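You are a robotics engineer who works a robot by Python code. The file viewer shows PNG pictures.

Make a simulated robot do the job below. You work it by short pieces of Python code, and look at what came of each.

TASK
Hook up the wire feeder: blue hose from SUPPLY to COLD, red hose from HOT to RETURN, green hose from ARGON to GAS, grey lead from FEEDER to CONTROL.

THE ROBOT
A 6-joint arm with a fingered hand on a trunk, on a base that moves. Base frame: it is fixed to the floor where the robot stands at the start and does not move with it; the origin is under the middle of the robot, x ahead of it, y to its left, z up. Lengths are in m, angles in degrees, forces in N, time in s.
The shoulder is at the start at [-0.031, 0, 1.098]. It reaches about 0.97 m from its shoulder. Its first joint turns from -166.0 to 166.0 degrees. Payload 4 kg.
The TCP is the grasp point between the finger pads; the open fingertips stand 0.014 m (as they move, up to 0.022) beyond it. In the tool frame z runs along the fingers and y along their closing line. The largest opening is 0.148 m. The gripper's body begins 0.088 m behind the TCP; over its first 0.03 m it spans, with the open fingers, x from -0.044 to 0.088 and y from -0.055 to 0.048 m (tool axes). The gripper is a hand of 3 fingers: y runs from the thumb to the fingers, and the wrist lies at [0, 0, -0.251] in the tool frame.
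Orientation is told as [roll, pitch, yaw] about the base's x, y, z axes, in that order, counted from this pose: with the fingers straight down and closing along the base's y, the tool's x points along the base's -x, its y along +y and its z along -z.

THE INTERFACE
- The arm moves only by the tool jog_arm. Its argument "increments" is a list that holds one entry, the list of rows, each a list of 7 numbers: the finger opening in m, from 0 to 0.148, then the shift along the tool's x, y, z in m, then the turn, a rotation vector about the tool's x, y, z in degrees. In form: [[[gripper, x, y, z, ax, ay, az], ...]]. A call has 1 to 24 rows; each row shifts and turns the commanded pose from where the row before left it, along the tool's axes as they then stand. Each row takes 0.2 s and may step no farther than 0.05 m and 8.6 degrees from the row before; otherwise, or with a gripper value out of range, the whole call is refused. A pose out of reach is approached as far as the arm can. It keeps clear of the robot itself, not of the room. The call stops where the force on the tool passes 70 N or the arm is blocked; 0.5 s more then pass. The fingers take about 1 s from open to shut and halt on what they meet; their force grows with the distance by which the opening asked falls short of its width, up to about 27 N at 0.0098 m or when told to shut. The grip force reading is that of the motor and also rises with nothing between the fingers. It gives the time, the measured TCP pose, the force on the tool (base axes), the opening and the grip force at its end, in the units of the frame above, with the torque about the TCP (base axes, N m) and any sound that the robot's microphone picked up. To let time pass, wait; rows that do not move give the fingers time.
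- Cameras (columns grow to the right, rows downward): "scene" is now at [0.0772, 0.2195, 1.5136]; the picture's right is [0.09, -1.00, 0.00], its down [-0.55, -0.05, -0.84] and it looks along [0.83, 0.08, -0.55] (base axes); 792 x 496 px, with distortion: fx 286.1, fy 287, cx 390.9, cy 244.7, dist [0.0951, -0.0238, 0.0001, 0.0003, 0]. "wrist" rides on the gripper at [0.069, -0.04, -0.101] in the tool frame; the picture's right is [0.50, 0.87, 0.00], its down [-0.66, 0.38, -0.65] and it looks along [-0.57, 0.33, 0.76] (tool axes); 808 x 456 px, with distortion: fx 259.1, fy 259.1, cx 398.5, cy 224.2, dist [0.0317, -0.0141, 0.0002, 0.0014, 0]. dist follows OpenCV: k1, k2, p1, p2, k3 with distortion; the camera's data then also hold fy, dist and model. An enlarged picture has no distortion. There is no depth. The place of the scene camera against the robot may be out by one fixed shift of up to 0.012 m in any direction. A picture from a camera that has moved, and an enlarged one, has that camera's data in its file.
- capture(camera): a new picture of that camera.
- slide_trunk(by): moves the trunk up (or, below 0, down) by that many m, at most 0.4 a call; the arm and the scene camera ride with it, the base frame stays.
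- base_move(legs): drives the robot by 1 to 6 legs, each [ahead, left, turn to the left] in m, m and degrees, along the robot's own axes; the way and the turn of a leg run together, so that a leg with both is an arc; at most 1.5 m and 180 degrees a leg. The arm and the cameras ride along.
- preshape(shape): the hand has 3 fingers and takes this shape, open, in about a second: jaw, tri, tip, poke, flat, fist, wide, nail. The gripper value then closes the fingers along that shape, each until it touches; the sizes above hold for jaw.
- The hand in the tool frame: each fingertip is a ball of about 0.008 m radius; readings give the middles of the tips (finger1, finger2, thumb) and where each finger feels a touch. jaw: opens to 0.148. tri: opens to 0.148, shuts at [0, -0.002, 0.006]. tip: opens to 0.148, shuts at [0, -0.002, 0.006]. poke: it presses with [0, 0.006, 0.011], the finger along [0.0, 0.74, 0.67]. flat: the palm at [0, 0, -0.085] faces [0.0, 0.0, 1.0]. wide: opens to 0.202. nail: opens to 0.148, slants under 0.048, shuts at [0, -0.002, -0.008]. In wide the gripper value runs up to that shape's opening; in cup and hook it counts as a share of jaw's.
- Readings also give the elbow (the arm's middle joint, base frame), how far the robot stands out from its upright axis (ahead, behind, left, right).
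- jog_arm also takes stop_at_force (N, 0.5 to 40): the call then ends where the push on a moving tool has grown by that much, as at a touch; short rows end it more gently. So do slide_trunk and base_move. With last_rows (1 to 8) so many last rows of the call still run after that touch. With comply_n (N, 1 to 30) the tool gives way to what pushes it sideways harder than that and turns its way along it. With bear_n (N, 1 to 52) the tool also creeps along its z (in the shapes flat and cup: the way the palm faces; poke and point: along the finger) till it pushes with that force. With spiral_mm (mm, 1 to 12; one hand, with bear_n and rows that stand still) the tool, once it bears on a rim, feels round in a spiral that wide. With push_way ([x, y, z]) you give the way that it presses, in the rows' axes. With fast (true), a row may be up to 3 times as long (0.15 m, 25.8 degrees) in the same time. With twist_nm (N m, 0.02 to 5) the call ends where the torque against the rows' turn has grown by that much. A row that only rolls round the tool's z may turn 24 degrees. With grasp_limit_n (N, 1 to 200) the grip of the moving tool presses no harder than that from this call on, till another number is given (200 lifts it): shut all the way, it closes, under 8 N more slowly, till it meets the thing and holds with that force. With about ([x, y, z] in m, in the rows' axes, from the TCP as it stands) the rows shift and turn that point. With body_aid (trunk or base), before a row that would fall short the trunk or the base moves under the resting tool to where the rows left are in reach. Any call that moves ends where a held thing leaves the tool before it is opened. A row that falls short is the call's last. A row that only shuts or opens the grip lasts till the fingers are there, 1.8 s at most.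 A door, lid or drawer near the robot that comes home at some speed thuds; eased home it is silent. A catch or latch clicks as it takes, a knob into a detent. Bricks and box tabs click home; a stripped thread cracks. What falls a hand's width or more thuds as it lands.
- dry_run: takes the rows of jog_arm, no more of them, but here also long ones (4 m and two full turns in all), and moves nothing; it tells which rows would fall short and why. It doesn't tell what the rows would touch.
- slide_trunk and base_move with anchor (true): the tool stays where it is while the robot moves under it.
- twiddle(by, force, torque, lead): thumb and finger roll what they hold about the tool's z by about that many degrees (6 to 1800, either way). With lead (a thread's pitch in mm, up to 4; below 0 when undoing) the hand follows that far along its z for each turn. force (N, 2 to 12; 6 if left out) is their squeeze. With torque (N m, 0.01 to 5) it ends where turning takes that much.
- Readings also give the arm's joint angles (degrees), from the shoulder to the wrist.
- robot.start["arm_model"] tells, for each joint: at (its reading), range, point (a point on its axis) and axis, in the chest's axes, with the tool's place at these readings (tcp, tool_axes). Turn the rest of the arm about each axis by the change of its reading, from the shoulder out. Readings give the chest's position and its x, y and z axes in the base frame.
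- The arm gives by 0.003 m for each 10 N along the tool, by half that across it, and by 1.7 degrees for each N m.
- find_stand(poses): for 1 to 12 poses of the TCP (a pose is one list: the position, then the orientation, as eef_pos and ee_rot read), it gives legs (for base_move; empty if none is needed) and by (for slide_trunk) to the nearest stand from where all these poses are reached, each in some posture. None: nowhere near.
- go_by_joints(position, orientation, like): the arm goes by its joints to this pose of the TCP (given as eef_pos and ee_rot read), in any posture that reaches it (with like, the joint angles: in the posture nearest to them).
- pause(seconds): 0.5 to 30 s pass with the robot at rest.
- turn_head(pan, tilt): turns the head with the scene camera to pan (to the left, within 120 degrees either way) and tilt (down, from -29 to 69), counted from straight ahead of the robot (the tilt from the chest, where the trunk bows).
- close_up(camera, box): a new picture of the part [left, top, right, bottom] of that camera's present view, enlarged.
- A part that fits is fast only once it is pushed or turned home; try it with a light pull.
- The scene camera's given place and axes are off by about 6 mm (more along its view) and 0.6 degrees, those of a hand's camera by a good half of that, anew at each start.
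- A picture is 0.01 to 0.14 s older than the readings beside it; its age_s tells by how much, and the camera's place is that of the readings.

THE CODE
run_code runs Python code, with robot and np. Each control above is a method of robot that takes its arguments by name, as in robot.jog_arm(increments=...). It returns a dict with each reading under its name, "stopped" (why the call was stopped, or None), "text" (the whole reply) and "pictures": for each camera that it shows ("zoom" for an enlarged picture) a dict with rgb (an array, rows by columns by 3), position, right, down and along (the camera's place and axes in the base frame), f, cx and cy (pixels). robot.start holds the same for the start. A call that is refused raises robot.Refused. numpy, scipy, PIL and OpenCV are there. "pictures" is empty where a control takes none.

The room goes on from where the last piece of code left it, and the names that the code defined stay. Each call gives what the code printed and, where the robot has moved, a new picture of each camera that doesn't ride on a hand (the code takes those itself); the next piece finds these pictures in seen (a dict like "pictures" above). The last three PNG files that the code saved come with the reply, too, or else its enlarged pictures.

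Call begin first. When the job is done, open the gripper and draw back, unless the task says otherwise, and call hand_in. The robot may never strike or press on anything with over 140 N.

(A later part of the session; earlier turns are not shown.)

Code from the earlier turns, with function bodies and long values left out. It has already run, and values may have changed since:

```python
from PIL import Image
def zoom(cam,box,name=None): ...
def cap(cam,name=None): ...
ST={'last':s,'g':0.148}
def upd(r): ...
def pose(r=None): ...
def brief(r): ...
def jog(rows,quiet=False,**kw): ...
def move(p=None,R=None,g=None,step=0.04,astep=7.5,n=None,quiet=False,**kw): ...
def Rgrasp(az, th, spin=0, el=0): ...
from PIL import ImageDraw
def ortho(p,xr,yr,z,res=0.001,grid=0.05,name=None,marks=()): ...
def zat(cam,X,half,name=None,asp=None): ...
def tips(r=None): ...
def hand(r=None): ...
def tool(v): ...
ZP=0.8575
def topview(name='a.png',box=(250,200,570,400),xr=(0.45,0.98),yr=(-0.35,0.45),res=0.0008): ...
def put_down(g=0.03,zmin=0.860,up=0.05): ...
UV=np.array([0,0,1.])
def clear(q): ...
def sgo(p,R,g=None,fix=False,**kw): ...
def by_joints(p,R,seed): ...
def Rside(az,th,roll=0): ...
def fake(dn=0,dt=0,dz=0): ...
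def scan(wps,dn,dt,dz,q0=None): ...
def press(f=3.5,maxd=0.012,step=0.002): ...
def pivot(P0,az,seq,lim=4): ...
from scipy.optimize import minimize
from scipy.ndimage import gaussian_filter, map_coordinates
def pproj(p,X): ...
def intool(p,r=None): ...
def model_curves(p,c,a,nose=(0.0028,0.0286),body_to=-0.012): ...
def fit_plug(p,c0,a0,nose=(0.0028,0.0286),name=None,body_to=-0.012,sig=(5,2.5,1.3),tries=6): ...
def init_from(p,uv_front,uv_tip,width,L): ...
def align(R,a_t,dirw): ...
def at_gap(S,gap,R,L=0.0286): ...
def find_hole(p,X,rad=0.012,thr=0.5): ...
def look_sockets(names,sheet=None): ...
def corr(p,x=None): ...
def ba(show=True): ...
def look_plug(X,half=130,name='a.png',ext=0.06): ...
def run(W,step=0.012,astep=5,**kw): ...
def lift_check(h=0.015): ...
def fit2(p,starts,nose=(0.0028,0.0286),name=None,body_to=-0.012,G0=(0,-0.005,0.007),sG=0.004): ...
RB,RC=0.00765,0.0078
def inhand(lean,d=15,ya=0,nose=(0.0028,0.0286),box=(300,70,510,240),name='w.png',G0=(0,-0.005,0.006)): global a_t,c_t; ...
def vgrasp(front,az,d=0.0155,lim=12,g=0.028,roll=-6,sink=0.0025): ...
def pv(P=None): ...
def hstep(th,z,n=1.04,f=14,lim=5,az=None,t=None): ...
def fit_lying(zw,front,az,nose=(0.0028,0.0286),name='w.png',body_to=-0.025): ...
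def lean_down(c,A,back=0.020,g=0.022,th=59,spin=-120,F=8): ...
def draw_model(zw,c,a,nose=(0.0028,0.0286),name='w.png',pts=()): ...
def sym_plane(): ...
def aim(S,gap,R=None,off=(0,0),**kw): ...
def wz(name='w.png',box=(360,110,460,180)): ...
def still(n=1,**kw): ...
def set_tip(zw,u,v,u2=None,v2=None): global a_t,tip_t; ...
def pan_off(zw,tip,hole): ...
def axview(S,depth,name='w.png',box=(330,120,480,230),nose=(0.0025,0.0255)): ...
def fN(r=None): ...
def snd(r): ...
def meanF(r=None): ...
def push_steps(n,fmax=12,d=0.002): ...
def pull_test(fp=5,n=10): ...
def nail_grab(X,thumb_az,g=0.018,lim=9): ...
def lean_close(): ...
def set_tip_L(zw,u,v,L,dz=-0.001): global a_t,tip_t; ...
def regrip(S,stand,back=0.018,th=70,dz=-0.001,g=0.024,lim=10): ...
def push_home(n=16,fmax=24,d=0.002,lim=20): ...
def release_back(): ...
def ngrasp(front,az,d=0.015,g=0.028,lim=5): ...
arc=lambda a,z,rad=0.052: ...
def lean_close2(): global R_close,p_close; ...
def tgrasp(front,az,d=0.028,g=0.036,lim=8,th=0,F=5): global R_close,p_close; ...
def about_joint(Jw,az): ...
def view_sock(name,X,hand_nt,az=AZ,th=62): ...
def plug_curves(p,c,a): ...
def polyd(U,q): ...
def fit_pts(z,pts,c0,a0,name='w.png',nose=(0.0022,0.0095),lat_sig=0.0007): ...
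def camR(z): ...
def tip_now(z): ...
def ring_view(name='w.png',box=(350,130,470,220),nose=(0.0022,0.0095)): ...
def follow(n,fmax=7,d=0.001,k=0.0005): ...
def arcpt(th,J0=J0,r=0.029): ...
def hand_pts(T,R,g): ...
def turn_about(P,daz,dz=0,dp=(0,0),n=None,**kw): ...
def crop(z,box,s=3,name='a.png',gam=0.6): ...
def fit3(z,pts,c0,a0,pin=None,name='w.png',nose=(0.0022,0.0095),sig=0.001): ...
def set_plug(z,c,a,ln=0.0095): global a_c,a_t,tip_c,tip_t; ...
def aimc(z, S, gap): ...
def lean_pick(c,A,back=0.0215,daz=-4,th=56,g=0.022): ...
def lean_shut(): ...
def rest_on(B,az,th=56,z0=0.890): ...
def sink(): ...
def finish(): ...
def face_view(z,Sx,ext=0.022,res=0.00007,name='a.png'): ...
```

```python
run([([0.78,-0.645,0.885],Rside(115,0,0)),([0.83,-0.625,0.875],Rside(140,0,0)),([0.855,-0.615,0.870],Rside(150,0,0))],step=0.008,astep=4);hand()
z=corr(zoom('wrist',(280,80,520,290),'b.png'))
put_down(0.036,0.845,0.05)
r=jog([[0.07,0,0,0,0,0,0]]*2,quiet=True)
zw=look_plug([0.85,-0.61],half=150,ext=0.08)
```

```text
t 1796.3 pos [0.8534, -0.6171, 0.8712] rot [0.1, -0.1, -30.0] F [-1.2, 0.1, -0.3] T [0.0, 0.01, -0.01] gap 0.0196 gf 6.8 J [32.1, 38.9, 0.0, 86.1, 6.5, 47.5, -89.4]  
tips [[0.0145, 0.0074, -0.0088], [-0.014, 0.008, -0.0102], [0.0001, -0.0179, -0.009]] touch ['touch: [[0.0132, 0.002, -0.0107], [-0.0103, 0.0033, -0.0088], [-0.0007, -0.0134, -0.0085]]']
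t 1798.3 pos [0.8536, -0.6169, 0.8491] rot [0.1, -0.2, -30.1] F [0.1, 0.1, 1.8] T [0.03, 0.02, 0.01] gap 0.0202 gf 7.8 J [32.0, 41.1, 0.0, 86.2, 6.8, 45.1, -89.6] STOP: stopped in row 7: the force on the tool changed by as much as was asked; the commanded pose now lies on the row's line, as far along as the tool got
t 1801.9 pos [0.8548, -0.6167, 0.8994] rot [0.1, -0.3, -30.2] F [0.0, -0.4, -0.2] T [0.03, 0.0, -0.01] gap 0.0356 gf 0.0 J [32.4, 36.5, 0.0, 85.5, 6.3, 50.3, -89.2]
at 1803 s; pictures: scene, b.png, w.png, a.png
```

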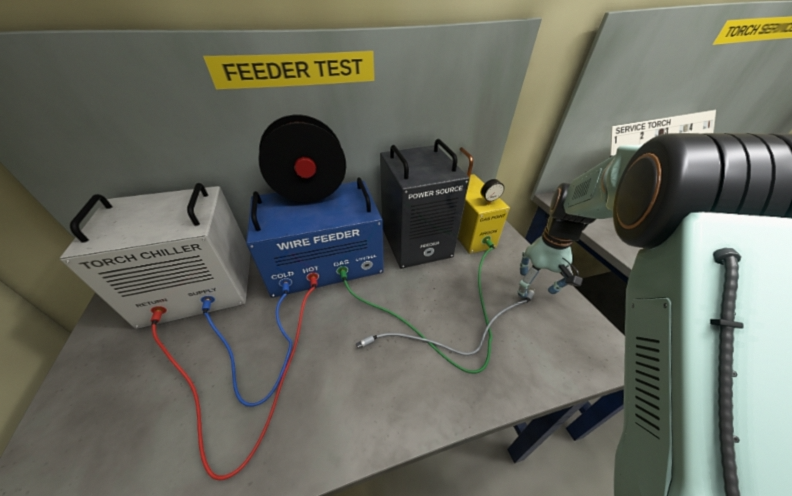

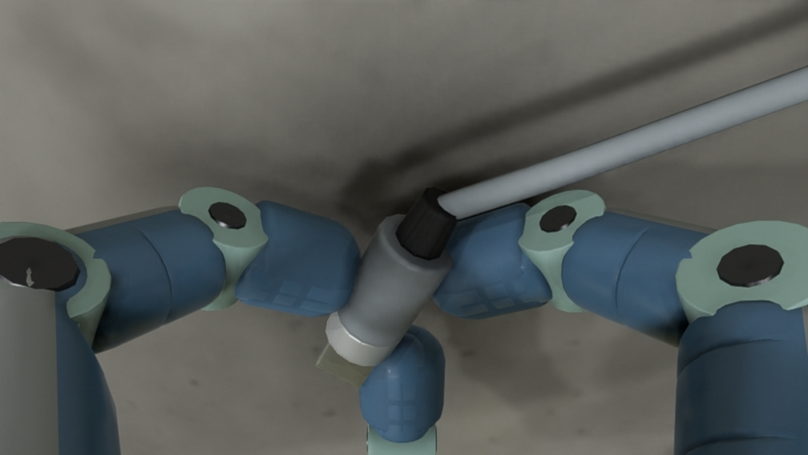

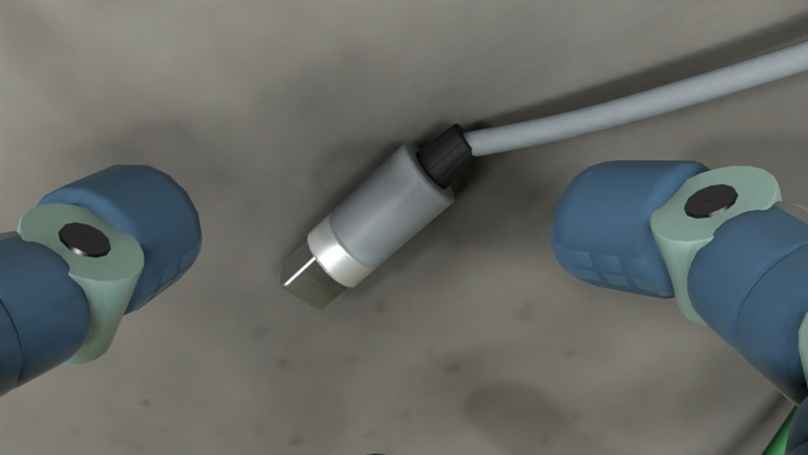

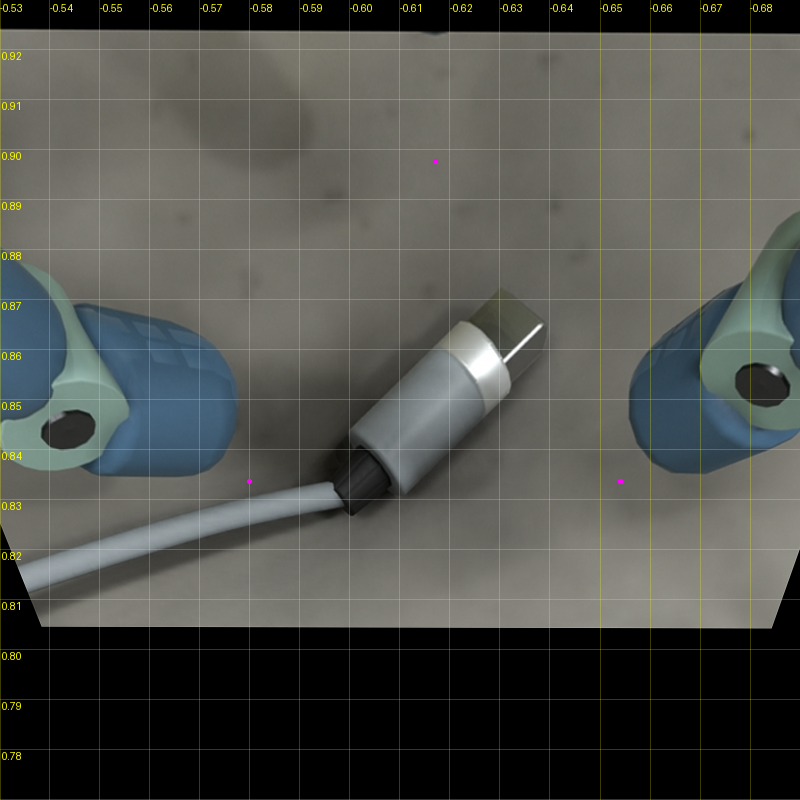

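```python
NB=dict(w=0.0059,h=0.0039,L=0.0098)
def frame(a,roll):
    s=np.cross(UV,a);s/=np.linalg.norm(s);u=np.cross(a,s);t=np.radians(roll)
    # s: to the left; positive roll = right-handed about a (left side up)
    return np.cos(t)*s+np.sin(t)*u,-np.sin(t)*s+np.cos(t)*u
def hidden(o,P,c,a):
    # ray o->P hits the body cylinder?
    out=np.zeros(len(P),bool)
    for k in np.linspace(0.0003,0.05,60):
        d=o-P;d=d/np.linalg.norm(d,axis=1)[:,None];Q=P+d*k-c;s=Q@a;rr=np.linalg.norm(Q-s[:,None]*a,axis=1)
        out|=(s<0)&(s>-0.0305)&(rr<RC)
    return out
def nose_edges(z,c,a,roll,n=8,vis=True):
    e1,e2=frame(a,roll);o=z['position'];w,h,L=NB['w'],NB['h'],NB['L'];E=[]
    F={(1,0):e1*w,(-1,0):-e1*w,(0,1):e2*h,(0,-1):-e2*h};fv={k:(o-c-v)@v>0 for k,v in F.items()};fr=(o-c-a*L)@a>0
    s=np.linspace(0.08,0.92,n)[:,None]
    for i in(1,-1):
        for j in(1,-1):
            if fv[(i,0)] or fv[(0,j)]: E.append(c+i*w*e1+j*h*e2+s*L*a)
    for i in(1,-1):
        if fv[(i,0)] or fr: E.append(c+L*a+i*w*e1+(2*s-1)*h*e2)
        if fv[(0,i)] or fr: E.append(c+L*a+i*h*e2+(2*s-1)*w*e1)
    return E
def draw_grey(z,c,a,roll,name):
    im=Image.fromarray((255*(z['rgb']/255.)**0.8).astype('u1'));dr=ImageDraw.Draw(im)
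    for cv in model_curves(z,c,a,None,-0.029):
        for u in pproj(z,cv): dr.ellipse([u[0]-1,u[1]-1,u[0]+1,u[1]+1],fill=(255,0,255))
    for cv in nose_edges(z,c,a,roll):
        for u,hd in zip(pproj(z,cv),hidden(z['position'],cv,c,a)):
            if not hd: dr.ellipse([u[0]-1,u[1]-1,u[0]+1,u[1]+1],fill=(255,60,0))
    im.save(name)
def grads(z,sgs=(5,2.5,1.4)):
    img=np.sqrt(z['rgb'].astype(float)).mean(2);return {sg:[gaussian_filter(img,sg,order=o) for o in((0,1),(1,0))] for sg in sgs}
def escore(z,G,curves,mask=None):
    U=[];N=[]
    for cv in curves:
        u=pproj(z,cv);t=np.gradient(u,axis=0);t/=np.linalg.norm(t,axis=1)[:,None]+1e-9;U.append(u);N.append(np.stack([-t[:,1],t[:,0]],1))
    U=np.vstack(U);N=np.vstack(N);co=[U[:,1],U[:,0]]
    g=np.abs(map_coordinates(G[0],co,order=1)*N[:,0]+map_coordinates(G[1],co,order=1)*N[:,1])**0.5
    return g
def fit_grey_lying(z,front,az,name='w.png'):
    GG=grads(z)
    def un(x):
        t=np.radians(az+x[2]*2.5);return np.array([front[0]+x[0]*1e-3,front[1]+x[1]*1e-3,ZP+x[3]*0.0004]),np.array([np.cos(t),np.sin(t),0])
    def cost(x,sg): c,a=un(x);return -escore(z,GG[sg],model_curves(z,c,a,None,-0.029)).mean()+0.01*x[3]**2
    rng=np.random.default_rng(0);res=[]
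    for k in range(8):
        x=rng.normal(size=4)*[1.2,1.2,1,0]*(k>0)
        for sg in(5,2.5,1.4): o=minimize(cost,x,args=(sg,),method='Nelder-Mead',options=dict(initial_simplex=np.vstack([x,x+np.eye(4)*sg*0.12]),xatol=0.02,fatol=1e-4,maxfev=150));x=o.x
        res.append(o)
    o=min(res,key=lambda o:o.fun);c,a=un(o.x);sc=[]
    for ro in range(-90,90,2):
        E=nose_edges(z,c,a,ro);hd=hidden(z['position'],np.vstack(E),c,a);g=escore(z,GG[2.5],E);sc.append((g[~hd].mean(),ro))
    sc.sort(reverse=True);ro=sc[0][1];draw_grey(z,c,a,ro,name)
    A=az+o.x[2]*2.5;print('front',c,'az %.1f'%A,'fit %.2f'%o.fun,'roll',[(round(s,2),r_) for s,r_ in sc[:8]]);return c,A,ro
zw=corr(zat('wrist',[0.855,-0.62,ZP],60));Image.fromarray(zw['rgb']).save('a.png')
c,A,ro=fit_grey_lying(zw,[0.858,-0.6255],-44)
```

```text
front [ 0.8582 -0.6265  0.8576] az -46.3 fit -0.63 roll [(np.float64(0.4), -10), (np.float64(0.4), -16), (np.float64(0.37), -8), (np.float64(0.36), -14), (np.float64(0.36), -76), (np.float64(0.36), -82), (np.float64(0.35), -84), (np.float64(0.35), -78)]
at 1803 s; pictures: a.png, w.png
```

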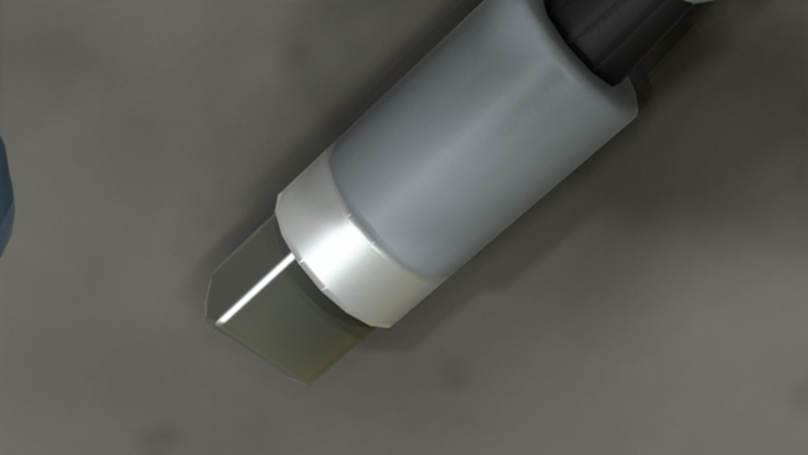

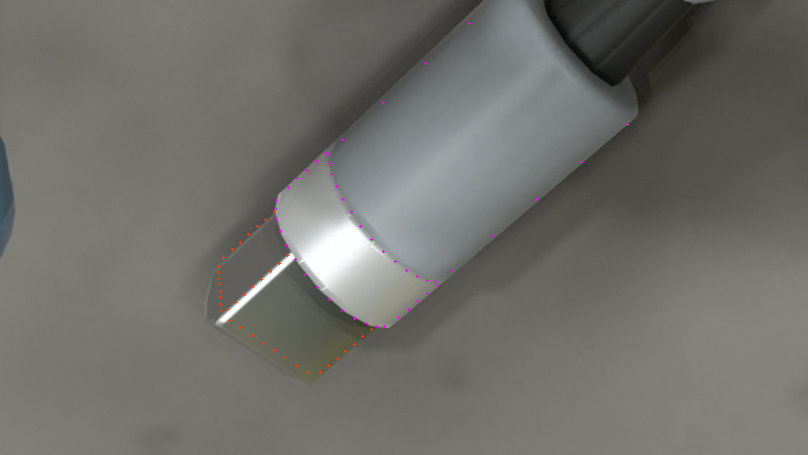

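```python
NB['L']=0.0108;cG,AG=c,A
sgo([0.80,-0.55,1.01],Rside(110,0,0),0.04)
r=upd(robot.preshape(shape='tri'));ST['g']=0.148
r=jog([[0.04,0,0,0,0,0,0]]*4,quiet=True,grasp_limit_n=10)
a=np.array([np.cos(np.radians(AG)),np.sin(np.radians(AG)),0])
W=[(np.array([cG[0],cG[1],0.905])-0.035*a,Rgrasp(AG,56,-120)),(np.array([cG[0],cG[1],0.87])-0.02*a,Rgrasp(AG-3,56,-120)),([0.80,-0.48,0.872],Rgrasp(-15,56,-120)),([0.98,-0.38,0.90],Rgrasp(8,72,-120))]
for dn,dt in((0,0),(-0.05,0),(-0.05,-0.08)): scan(W,dn,dt,0,q0=[10,30,0,130,50,-50,50])
```

```text
t 1805.0 pos [0.7992, -0.5492, 1.012] rot [-0.2, -0.1, -69.9] F [-0.7, 0.0, 0.5] T [0.0, 0.0, -0.01] gap 0.0391 gf 0.1 J [28.9, 17.2, 0.0, 98.2, 4.8, 56.9, -44.6]  
(0, 0, 0) [[130, 39, -44, 53], [125, 42, -46, 54], [145, 3, -61, 63], [119, -15, -61, 65]] err 0.000 minJ6 45
(-0.05, 0, 0) [[121, 47, -40, 46], [116, 49, -42, 46], [137, 6, -54, 62], [109, -14, -55, 66]] err 0.000 minJ6 41
(-0.05, -0.08, 0) [[125, 58, -45, 44], [120, 59, -47, 45], [139, 21, -56, 60], [111, -3, -55, 61]] err 0.000 minJ6 46
at 1809 s; pictures: scene
```

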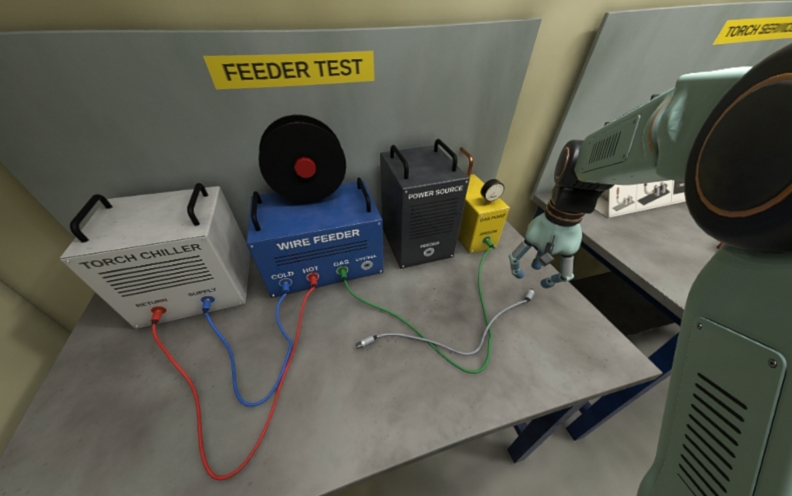

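```python
pz=topview('b.png',box=(330,230,600,400),xr=(0.62,1.02),yr=(-0.7,-0.1),res=0.0006)
r=upd(robot.base_move(legs=[[-0.05,0,0]]));brief(r)
by_joints([0.80,-0.56,1.0],Rgrasp(-40,56,-120),[10,15,0,130,45,-35,50])
sgo(np.array([cG[0],cG[1],0.905])-0.035*a+0.012*np.array([-a[1],a[0],0]),Rgrasp(AG,56,-120),0.04,fix=True)
zw=corr(zat('wrist',cG-0.012*a,80,'a.png'))
c,A,ro=fit_grey_lying(zw,cG,AG)
```

```text
t 1810.5 pos [0.7516, -0.5558, 1.0125] rot [-0.2, -0.1, -69.8] F [-0.2, 0.1, -0.5] T [0.01, -0.02, 0.0] gap 0.0408 gf 0.1 J [28.9, 17.3, 0.0, 98.1, 4.8, 57.0, -44.8]  
target q [ 15.  13.   0. 132.  49. -34.  38.] 0.0
clear 0.167
t 1812.8 pos [0.8006, -0.5601, 1.0007] rot [36.2, 46.2, -174.2] F [-0.7, -0.7, -0.1] T [-0.04, 0.0, -0.01] gap 0.0408 gf 0.1 J [14.9, 13.0, 0.0, 131.7, 47.9, -33.8, 38.7]  
t 1813.9 pos [0.8418, -0.5929, 0.9045] rot [36.7, 45.5, 179.5] F [0.0, -0.2, 0.1] T [-0.01, -0.02, -0.01] gap 0.0408 gf 0.1 J [15.1, 32.1, 0.0, 119.7, 50.0, -40.0, 43.2]  
front [ 0.8596 -0.6251  0.8577] az -46.2 fit -0.68 roll [(np.float64(0.55), -2), (np.float64(0.55), -4), (np.float64(0.54), 0), (np.float64(0.53), -6), (np.float64(0.51), 2), (np.float64(0.5), -8), (np.float64(0.48), -10), (np.float64(0.46), 4)]
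at 1814 s; pictures: scene, b.png, a.png, w.png
```

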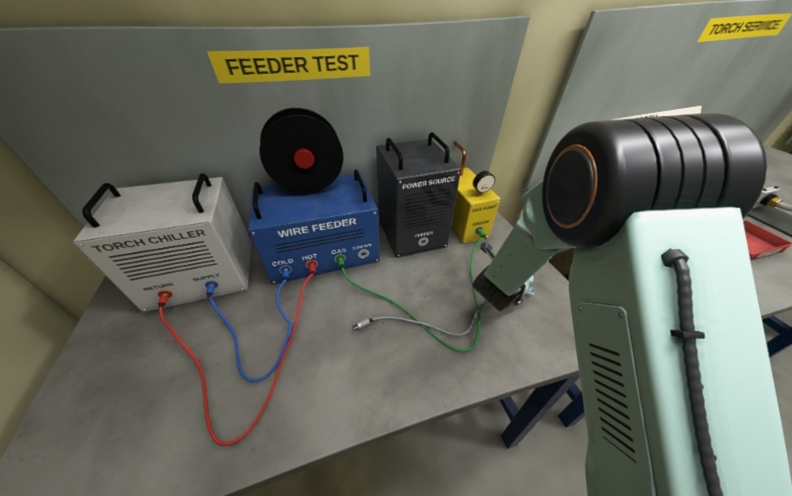

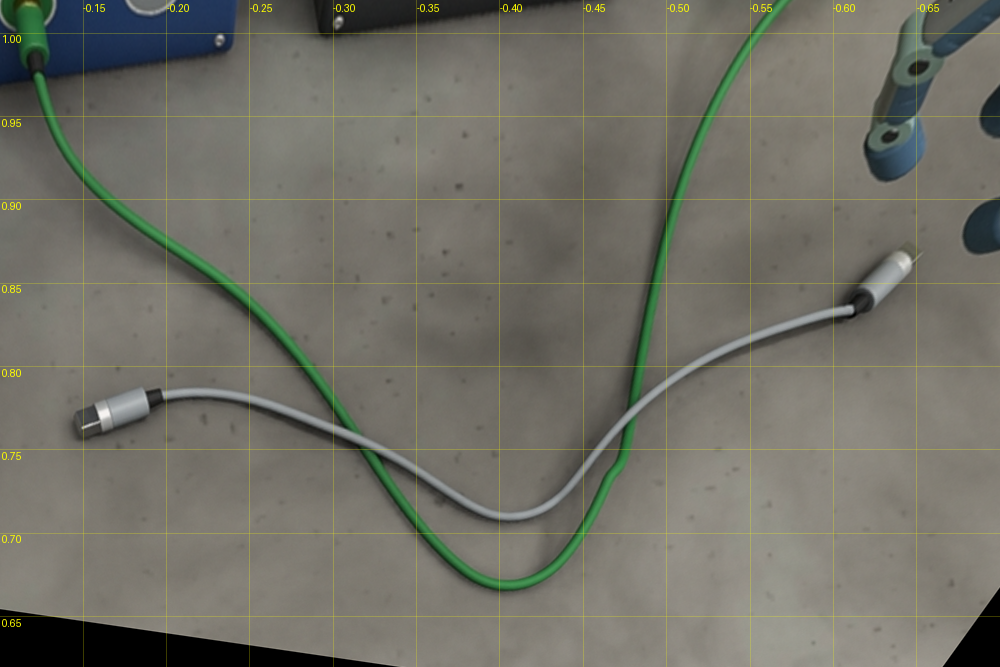

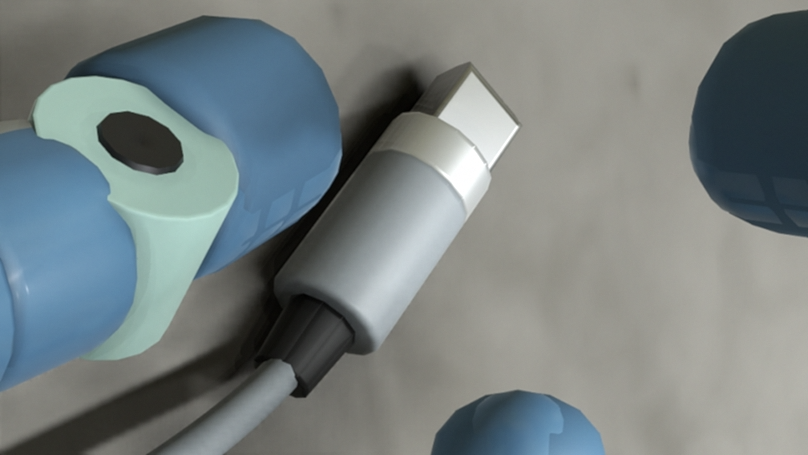

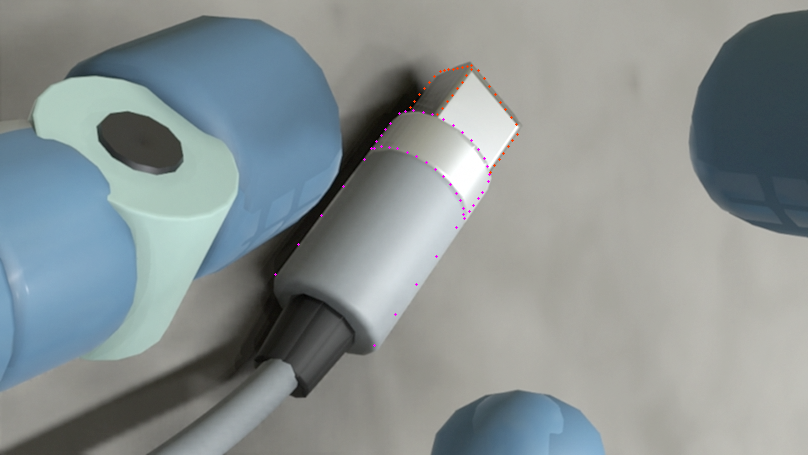

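```python
lean_pick(c,A,daz=-5)
zw=corr(zoom('wrist',(300,70,510,240),'a.png'))
if max(tips()[1:,2])<0.8606:
    lean_shut();zw=corr(zoom('wrist',(300,70,510,240),'w.png'))
```

```text
t 1815.2 pos [0.8455, -0.6105, 0.8883] rot [36.8, 45.9, 175.2] F [0.0, -0.7, 0.3] T [-0.02, 0.04, -0.05] gap 0.0219 gf 0.1 J [15.7, 35.4, 0.0, 116.3, 54.3, -41.0, 42.4]  
t 1817.5 pos [0.844, -0.6109, 0.8684] rot [36.6, 46.1, 174.4] F [0.7, 1.0, 2.1] T [-0.01, -0.04, -0.03] gap 0.0218 gf 0.0 J [15.5, 38.1, 0.0, 115.6, 53.1, -42.5, 45.0] STOP: stopped in row 9: the force on the tool changed by as much as was asked; the commanded pose now lies on the row's line, as far along as the tool got
tips [[0.0154, 0.0097, 0.0063], [-0.0159, 0.01, 0.0061], [0.0, -0.0179, 0.0067]] touch ['touch: [-, [-0.0244, 0.0089, 0.0108], [-0.0051, -0.0202, 0.0149]]']
[[ 0.8532 -0.6229  0.8798]
 [ 0.8314 -0.621   0.8573]
 [ 0.8567 -0.6013  0.857 ]]
[[ 0.8486 -0.6148  0.8728]
 [ 0.8341 -0.6204  0.8593]
 [ 0.8548 -0.6031  0.8593]]
t 1823.5 pos [0.8447, -0.6107, 0.8789] rot [36.6, 46.1, 174.5] F [-0.2, 1.0, 0.1] T [0.03, -0.01, 0.01] gap 0.0157 gf 3.1 J [15.6, 36.8, 0.0, 116.0, 53.9, -41.9, 43.8]  
tips [[0.0107, 0.0061, 0.0045], [-0.0133, 0.0083, 0.0054], [0.0001, -0.0167, 0.0058]] touch ['touch: [-, [-0.0118, 0.0029, 0.0068], [-0.0029, -0.01, 0.0059]]']
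[[ 0.8513 -0.619   0.8866]
 [ 0.8341 -0.6196  0.8697]
 [ 0.8562 -0.6018  0.8688]]
at 1824 s; pictures: scene, a.png, w.png
```

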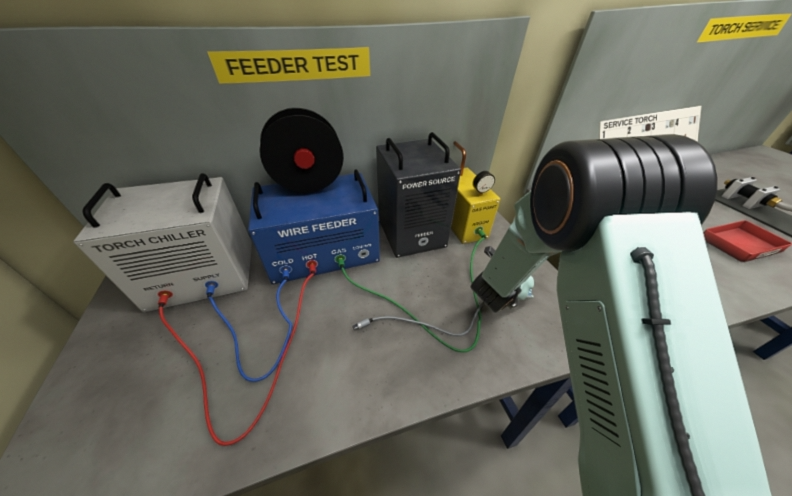

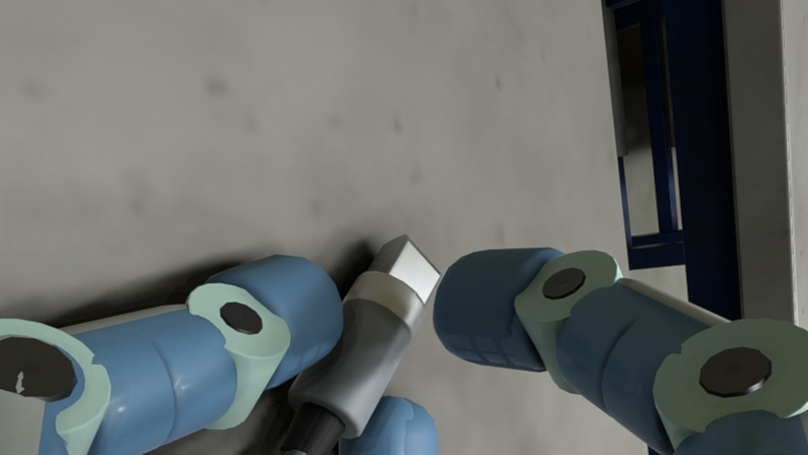

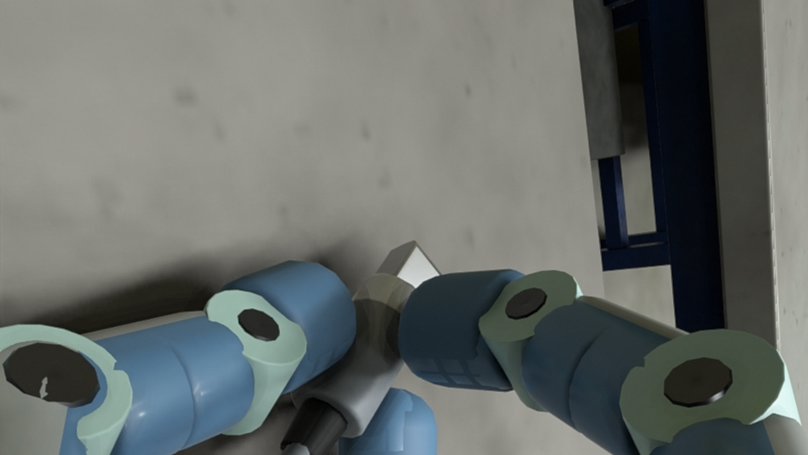

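```python
sgo([0.84,-0.57,0.888],Rgrasp(-35,56,-120),step=0.008,astep=3)
sgo([0.815,-0.525,0.893],Rgrasp(-15,56,-120),step=0.008,astep=3);hand()
pw=corr(cap('wrist','w.png'))
ortho(pw,(0.72,0.94),(-0.58,-0.38),0.8525,0.0003,0.02,'a.png',marks=tips())
pz=topview('b.png',box=(330,230,600,400),xr=(0.62,1.02),yr=(-0.7,-0.1),res=0.0006)
```

```text
t 1825.3 pos [0.8395, -0.5687, 0.8885] rot [36.4, 46.1, -168.9] F [0.0, -1.4, -0.6] T [0.0, 0.02, 0.0] gap 0.0158 gf 3.1 J [17.0, 32.5, 0.0, 125.0, 28.2, -42.4, 55.1]  
t 1827.2 pos [0.816, -0.5254, 0.8924] rot [36.3, 45.9, -149.6] F [0.5, 0.1, -0.7] T [0.01, 0.02, 0.0] gap 0.0155 gf 3.2 J [21.8, 29.6, 0.0, 133.7, -2.0, -47.5, 64.5]  
tips [[0.0107, 0.0061, 0.0045], [-0.0132, 0.0104, 0.0055], [-0.0005, -0.0154, 0.0064]] touch ['touch: [-, [-0.0099, 0.0037, 0.0043], [-0.0025, -0.0098, 0.0056]]']
at 1828 s; pictures: scene, w.png, a.png, b.png
```

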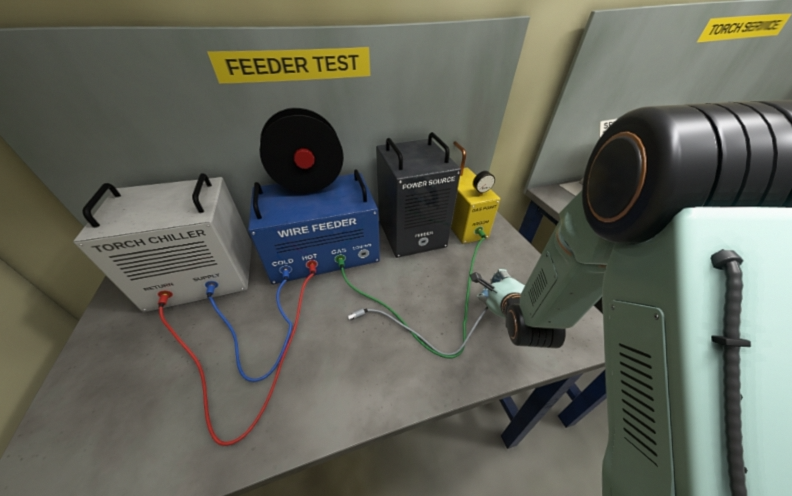

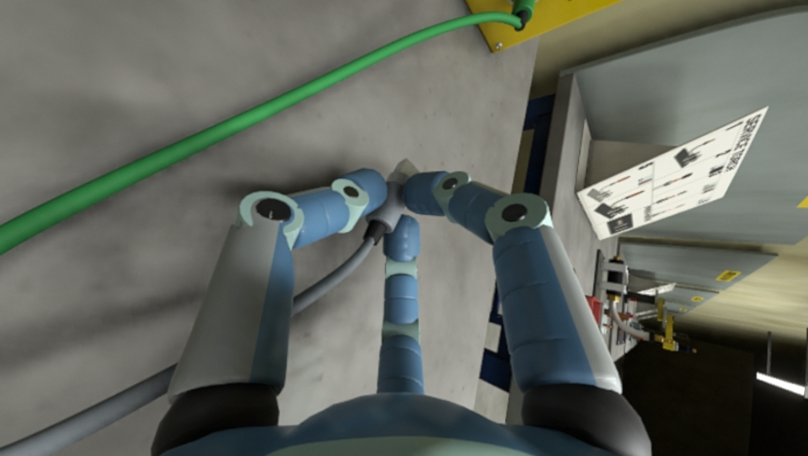

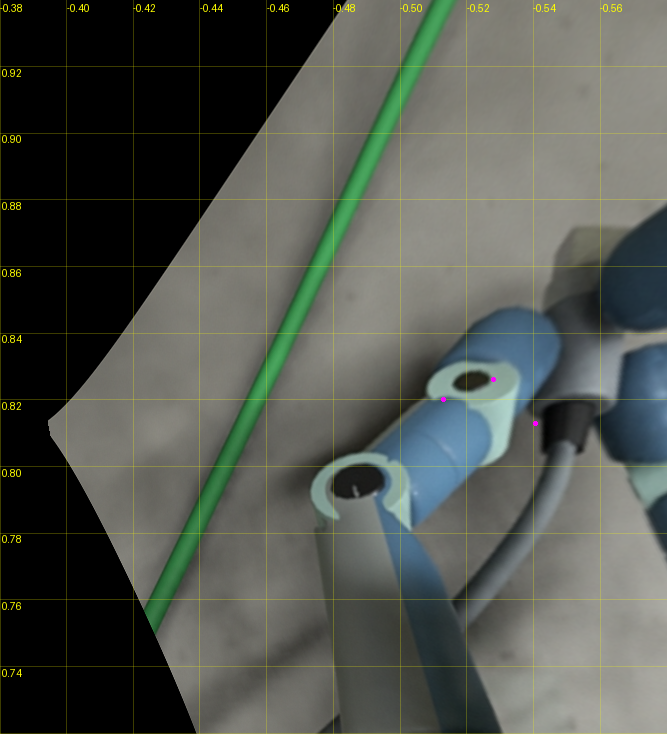

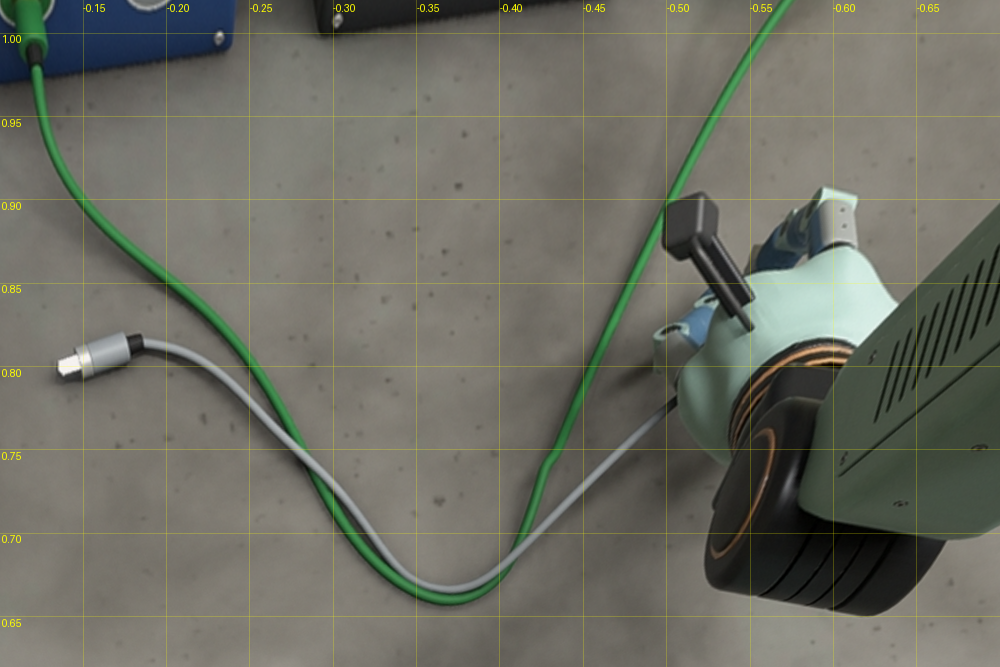

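```python
sgo([0.822,-0.462,0.890],Rgrasp(-24,56,-120),step=0.006,astep=3,fix=True);hand();print(tips())
pw=corr(zoom('wrist',(200,30,560,330),'w.png'))
ortho(pw,(0.74,0.92),(-0.54,-0.38),0.8525,0.00022,0.01,'a.png',marks=tips())
```

```text
t 1830.9 pos [0.8245, -0.4627, 0.8881] rot [36.7, 46.1, -158.3] F [0.3, 0.0, 0.4] T [-0.02, 0.0, -0.02] gap 0.0154 gf 3.3 J [6.3, 30.2, 0.0, 132.5, 27.0, -48.3, 56.5]  
tips [[0.0107, 0.0061, 0.0045], [-0.0132, 0.0104, 0.0055], [-0.0005, -0.0154, 0.0064]] touch ['touch: [-, [-0.0101, 0.0043, 0.0064], [-0.0028, -0.0101, 0.0059]]']
[[ 0.8342 -0.467   0.8958]
 [ 0.8191 -0.4774  0.8798]
 [ 0.8306 -0.4511  0.8778]]
at 1831 s; pictures: scene, w.png, a.png
```

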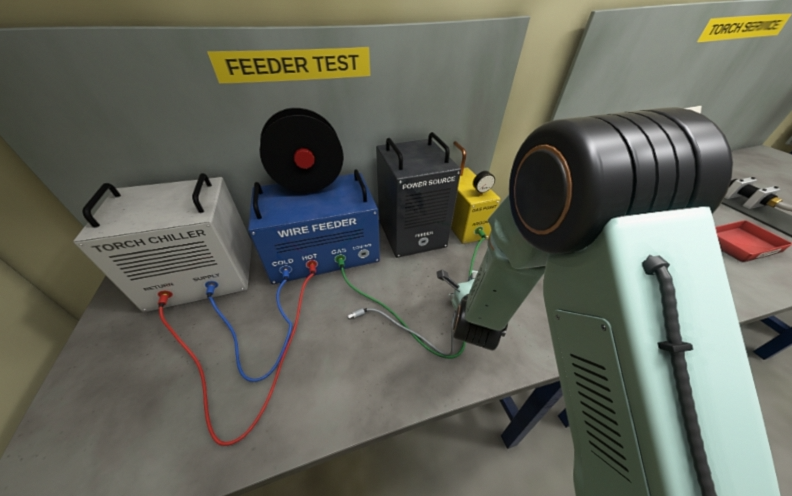

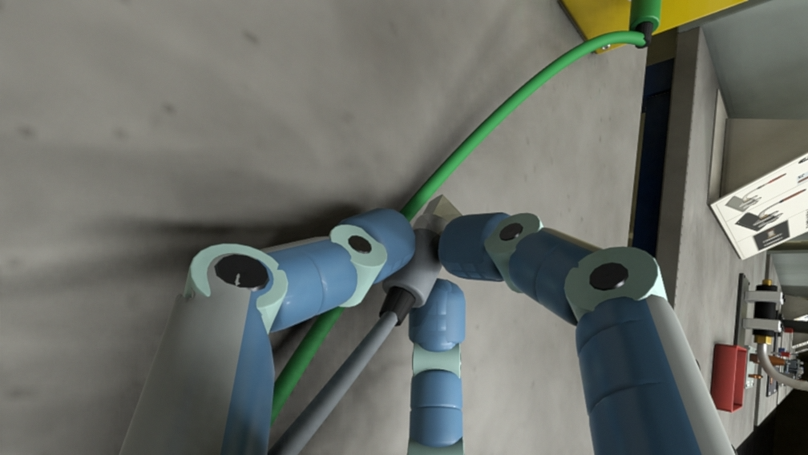

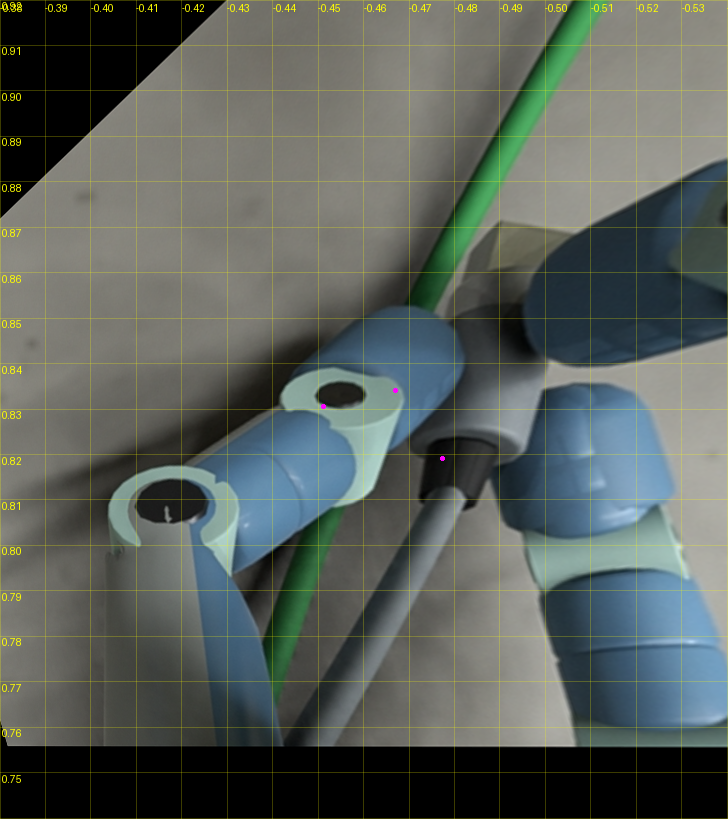

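```python
def rest_on2(B,az,z1=0.8765,th=56):
    R=Rgrasp(az,th,-120);p,Rn=pose();m=(tips()[1]+tips()[2])/2;mt=Rn.T@(m-p)
    T=np.array([B[0],B[1],0])-R@mt;T[2]=z1+0.005
    sgo(T,R,step=0.004,astep=2.5,fix=True)
    T[2]=z1;r=move(T,R,step=0.002,quiet=True)
    for k in range(10):
        r=jog([[0.0]+tool([0,0,-0.0008])+[0,0,0]]+[[0.0,0,0,0,0,0,0]]*3,quiet=True)
        print(np.round(tips()[:,2],4),meanF(),r['finger_gap'],r['gripper_force'])
        if meanF()[2]>1.8: break
    hand();print(tips())
    z=corr(zoom('wrist',(270,100,490,290),'w.png'));ortho(z,(B[0]-0.05,B[0]+0.06),(B[1]-0.05,B[1]+0.05),0.8525,0.0002,0.01,'a.png',marks=tips());return z
z=rest_on2([0.825,-0.4603],-23)
```

```text
t 1832.0 pos [0.8253, -0.459, 0.8807] rot [36.3, 45.6, -157.0] F [0.1, -0.7, -0.4] T [-0.03, 0.01, 0.0] gap 0.0154 gf 3.1 J [6.6, 31.3, 0.0, 132.2, 25.1, -48.2, 57.1]  
[0.8834 0.8674 0.8654] [ 0.1 -0.2 -0. ] 0.0154 3.0
[0.8838 0.8678 0.8658] [ 0.2 -0.4 -0.3] 0.0154 2.6
[0.8827 0.8667 0.8647] [-0.4 -0.1 -0.2] 0.0154 2.6
[0.8811 0.8651 0.8631] [-0.1  0.4  0.8] 0.0154 3.2
[0.8804 0.8644 0.8624] [-0.   0.1  0.6] 0.0154 2.5
[0.8801 0.8649 0.8621] [ 0.2 -0.2  1.2] 0.0151 2.9
[0.8785 0.8623 0.8605] [ 1.  -0.6  2.2] 0.0145 5.3
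tips [[0.0107, 0.0061, 0.0045], [-0.0121, 0.0087, 0.0061], [-0.0005, -0.0154, 0.0064]] touch ['touch: [[0.0059, 0.003, 0.0088], [-0.0084, 0.0041, 0.0046], [-0.0028, -0.0099, 0.006]]']
[[ 0.8341 -0.463   0.8785]
 [ 0.8205 -0.4721  0.8623]
 [ 0.8302 -0.4472  0.8605]]
at 1840 s; pictures: scene, w.png, a.png
```

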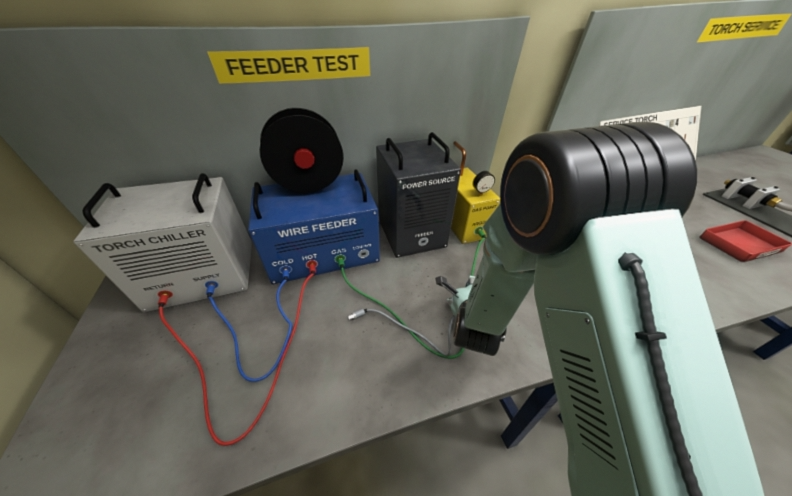

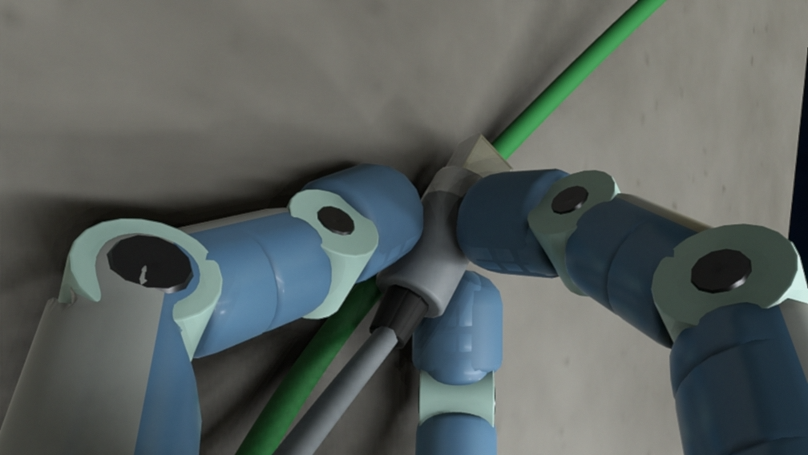

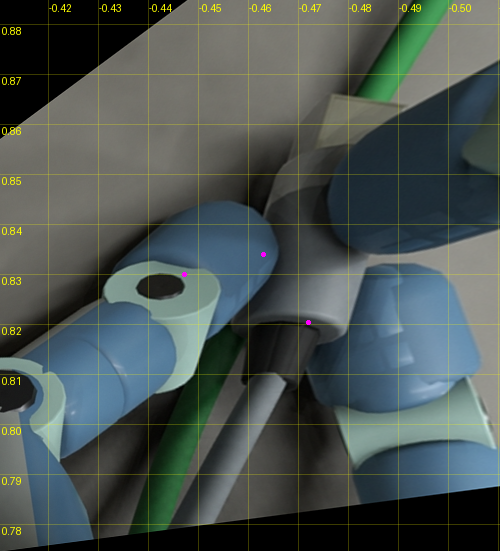

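```python
g=0.0195
r=jog([[g]+tool([0,0,-0.0005])+[0,0,0]]*2+[[g]+tool([0,0,-0.001])+[0,0,0]]*3+[[g,0,0,0,0,0,0]]*2,quiet=True);print(meanF());hand();print(tips())
z=corr(zoom('wrist',(300,130,460,260),'w.png'))
```

```text
[0.7 0.7 3. ]
tips [[0.0122, 0.0067, 0.0039], [-0.0145, 0.0111, 0.0061], [-0.0002, -0.0159, 0.0055]] touch ['touch: [[0.007, 0.0037, 0.0078], -, [-0.0041, -0.0168, 0.0141]]']
[[ 0.835  -0.4615  0.8778]
 [ 0.8193 -0.4735  0.8591]
 [ 0.8302 -0.4449  0.8586]]
at 1842 s; pictures: scene, w.png
```

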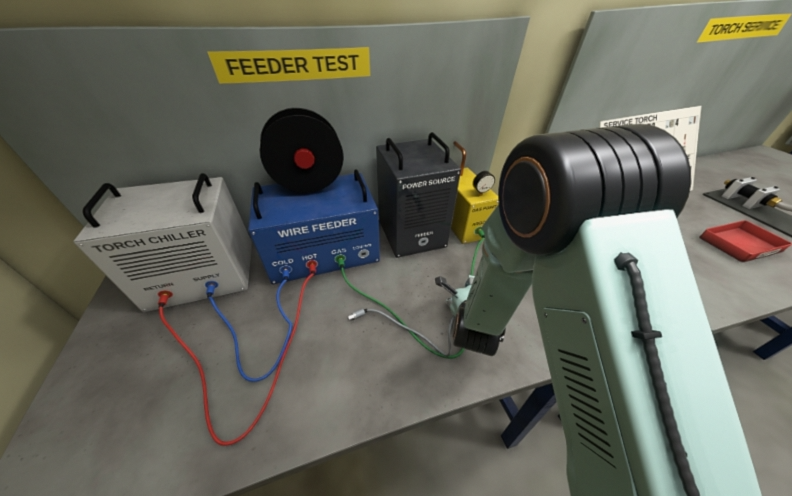

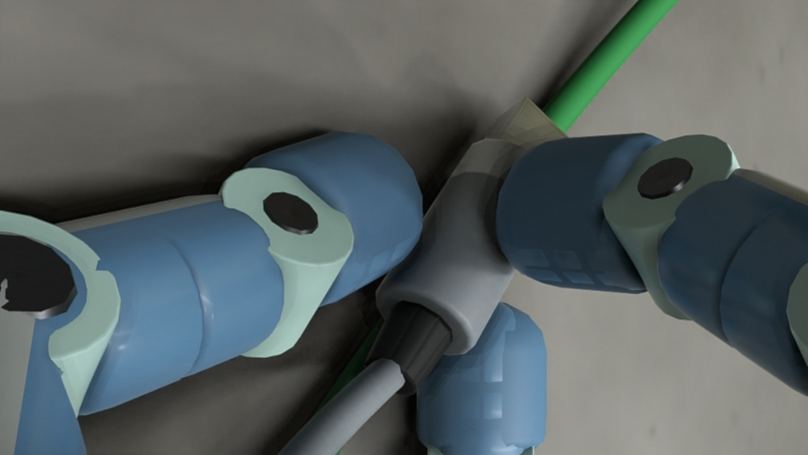

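```python
r=jog([[0.0]+tool([0,0,-0.0005])+[0,0,0]]*2+[[0.0,0,0,0,0,0,0]]*3,grasp_limit_n=8);hand();print(tips())
r=jog([[0.0]+tool([0,0,0.003])+[0,0,0]]*5);hand();print(tips())
z=corr(zoom('wrist',(340,140,460,260),'a.png'))
if '-,' not in r['text'].split('touch:')[1].split('\n')[0]:
    sgo([0.85,-0.43,0.888],Rgrasp(-8,57,-120),step=0.008,astep=3);hand()
    r=still(3,grasp_limit_n=13,quiet=True)
    sgo([0.90,-0.395,0.892],Rgrasp(8,60,-120),step=0.008,astep=3);hand()
    z=corr(zoom('wrist',(350,140,460,260),'w.png'));crop(z,(280,40,520,400),name='b.png')
```

```text
t 1842.8 pos [0.8231, -0.4579, 0.8676] rot [36.7, 46.2, -156.9] F [0.4, 0.1, 4.4] T [0.03, -0.03, 0.04] gap 0.0138 gf 8.2 J [6.4, 33.9, 0.0, 131.9, 24.2, -51.0, 58.7]  
tips [[0.0119, 0.0057, 0.0053], [-0.0128, 0.0092, 0.0063], [-0.0001, -0.0138, 0.0054]] touch ['touch: [[0.0079, 0.0036, 0.0092], [-0.008, 0.0048, 0.0052], [-0.0017, -0.0099, 0.0068]]']
[[ 0.8343 -0.4615  0.8756]
 [ 0.819  -0.4718  0.8587]
 [ 0.8283 -0.4472  0.8588]]
t 1844.1 pos [0.824, -0.459, 0.8824] rot [36.5, 46.2, -156.9] F [0.4, 0.6, -0.6] T [0.03, 0.01, 0.02] gap 0.0134 gf 5.0 J [6.6, 31.4, 0.0, 132.5, 24.8, -49.1, 57.5]  
tips [[0.0113, 0.006, 0.0051], [-0.0128, 0.0092, 0.0063], [-0.0001, -0.0145, 0.006]] touch ['touch: [[0.0061, 0.0028, 0.008], [-0.0081, 0.0039, 0.0061], [-0.0022, -0.0088, 0.0057]]']
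[[ 0.8346 -0.463   0.8902]
 [ 0.82   -0.4728  0.8734]
 [ 0.8297 -0.4478  0.873 ]]
t 1845.5 pos [0.8484, -0.4311, 0.8864] rot [37.6, 45.9, -141.8] F [0.4, 0.2, -0.1] T [-0.01, 0.02, 0.0] gap 0.0135 gf 5.7 J [9.8, 31.4, 0.0, 130.8, 5.6, -47.4, 60.1]  
tips [[0.0113, 0.006, 0.0051], [-0.0128, 0.0092, 0.0063], [-0.0001, -0.0145, 0.006]] touch ['touch: [[0.0062, 0.0028, 0.0072], [-0.0079, 0.0043, 0.0064], [-0.002, -0.0089, 0.0052]]']
t 1848.2 pos [0.9023, -0.3938, 0.8929] rot [40.8, 48.7, -123.0] F [0.0, 0.3, -0.8] T [-0.02, -0.01, -0.01] gap 0.0136 gf 9.2 J [12.8, 35.0, 0.0, 121.8, -18.0, -46.6, 67.4]  
tips [[0.01, 0.0052, 0.005], [-0.0104, 0.0093, 0.0057], [-0.0004, -0.0134, 0.0046]] touch ['touch: [[0.0063, 0.0009, 0.0066], [-0.008, 0.0062, 0.006], [-0.0016, -0.0087, 0.0056]]']
at 1848 s; pictures: scene, a.png, w.png, b.png
```

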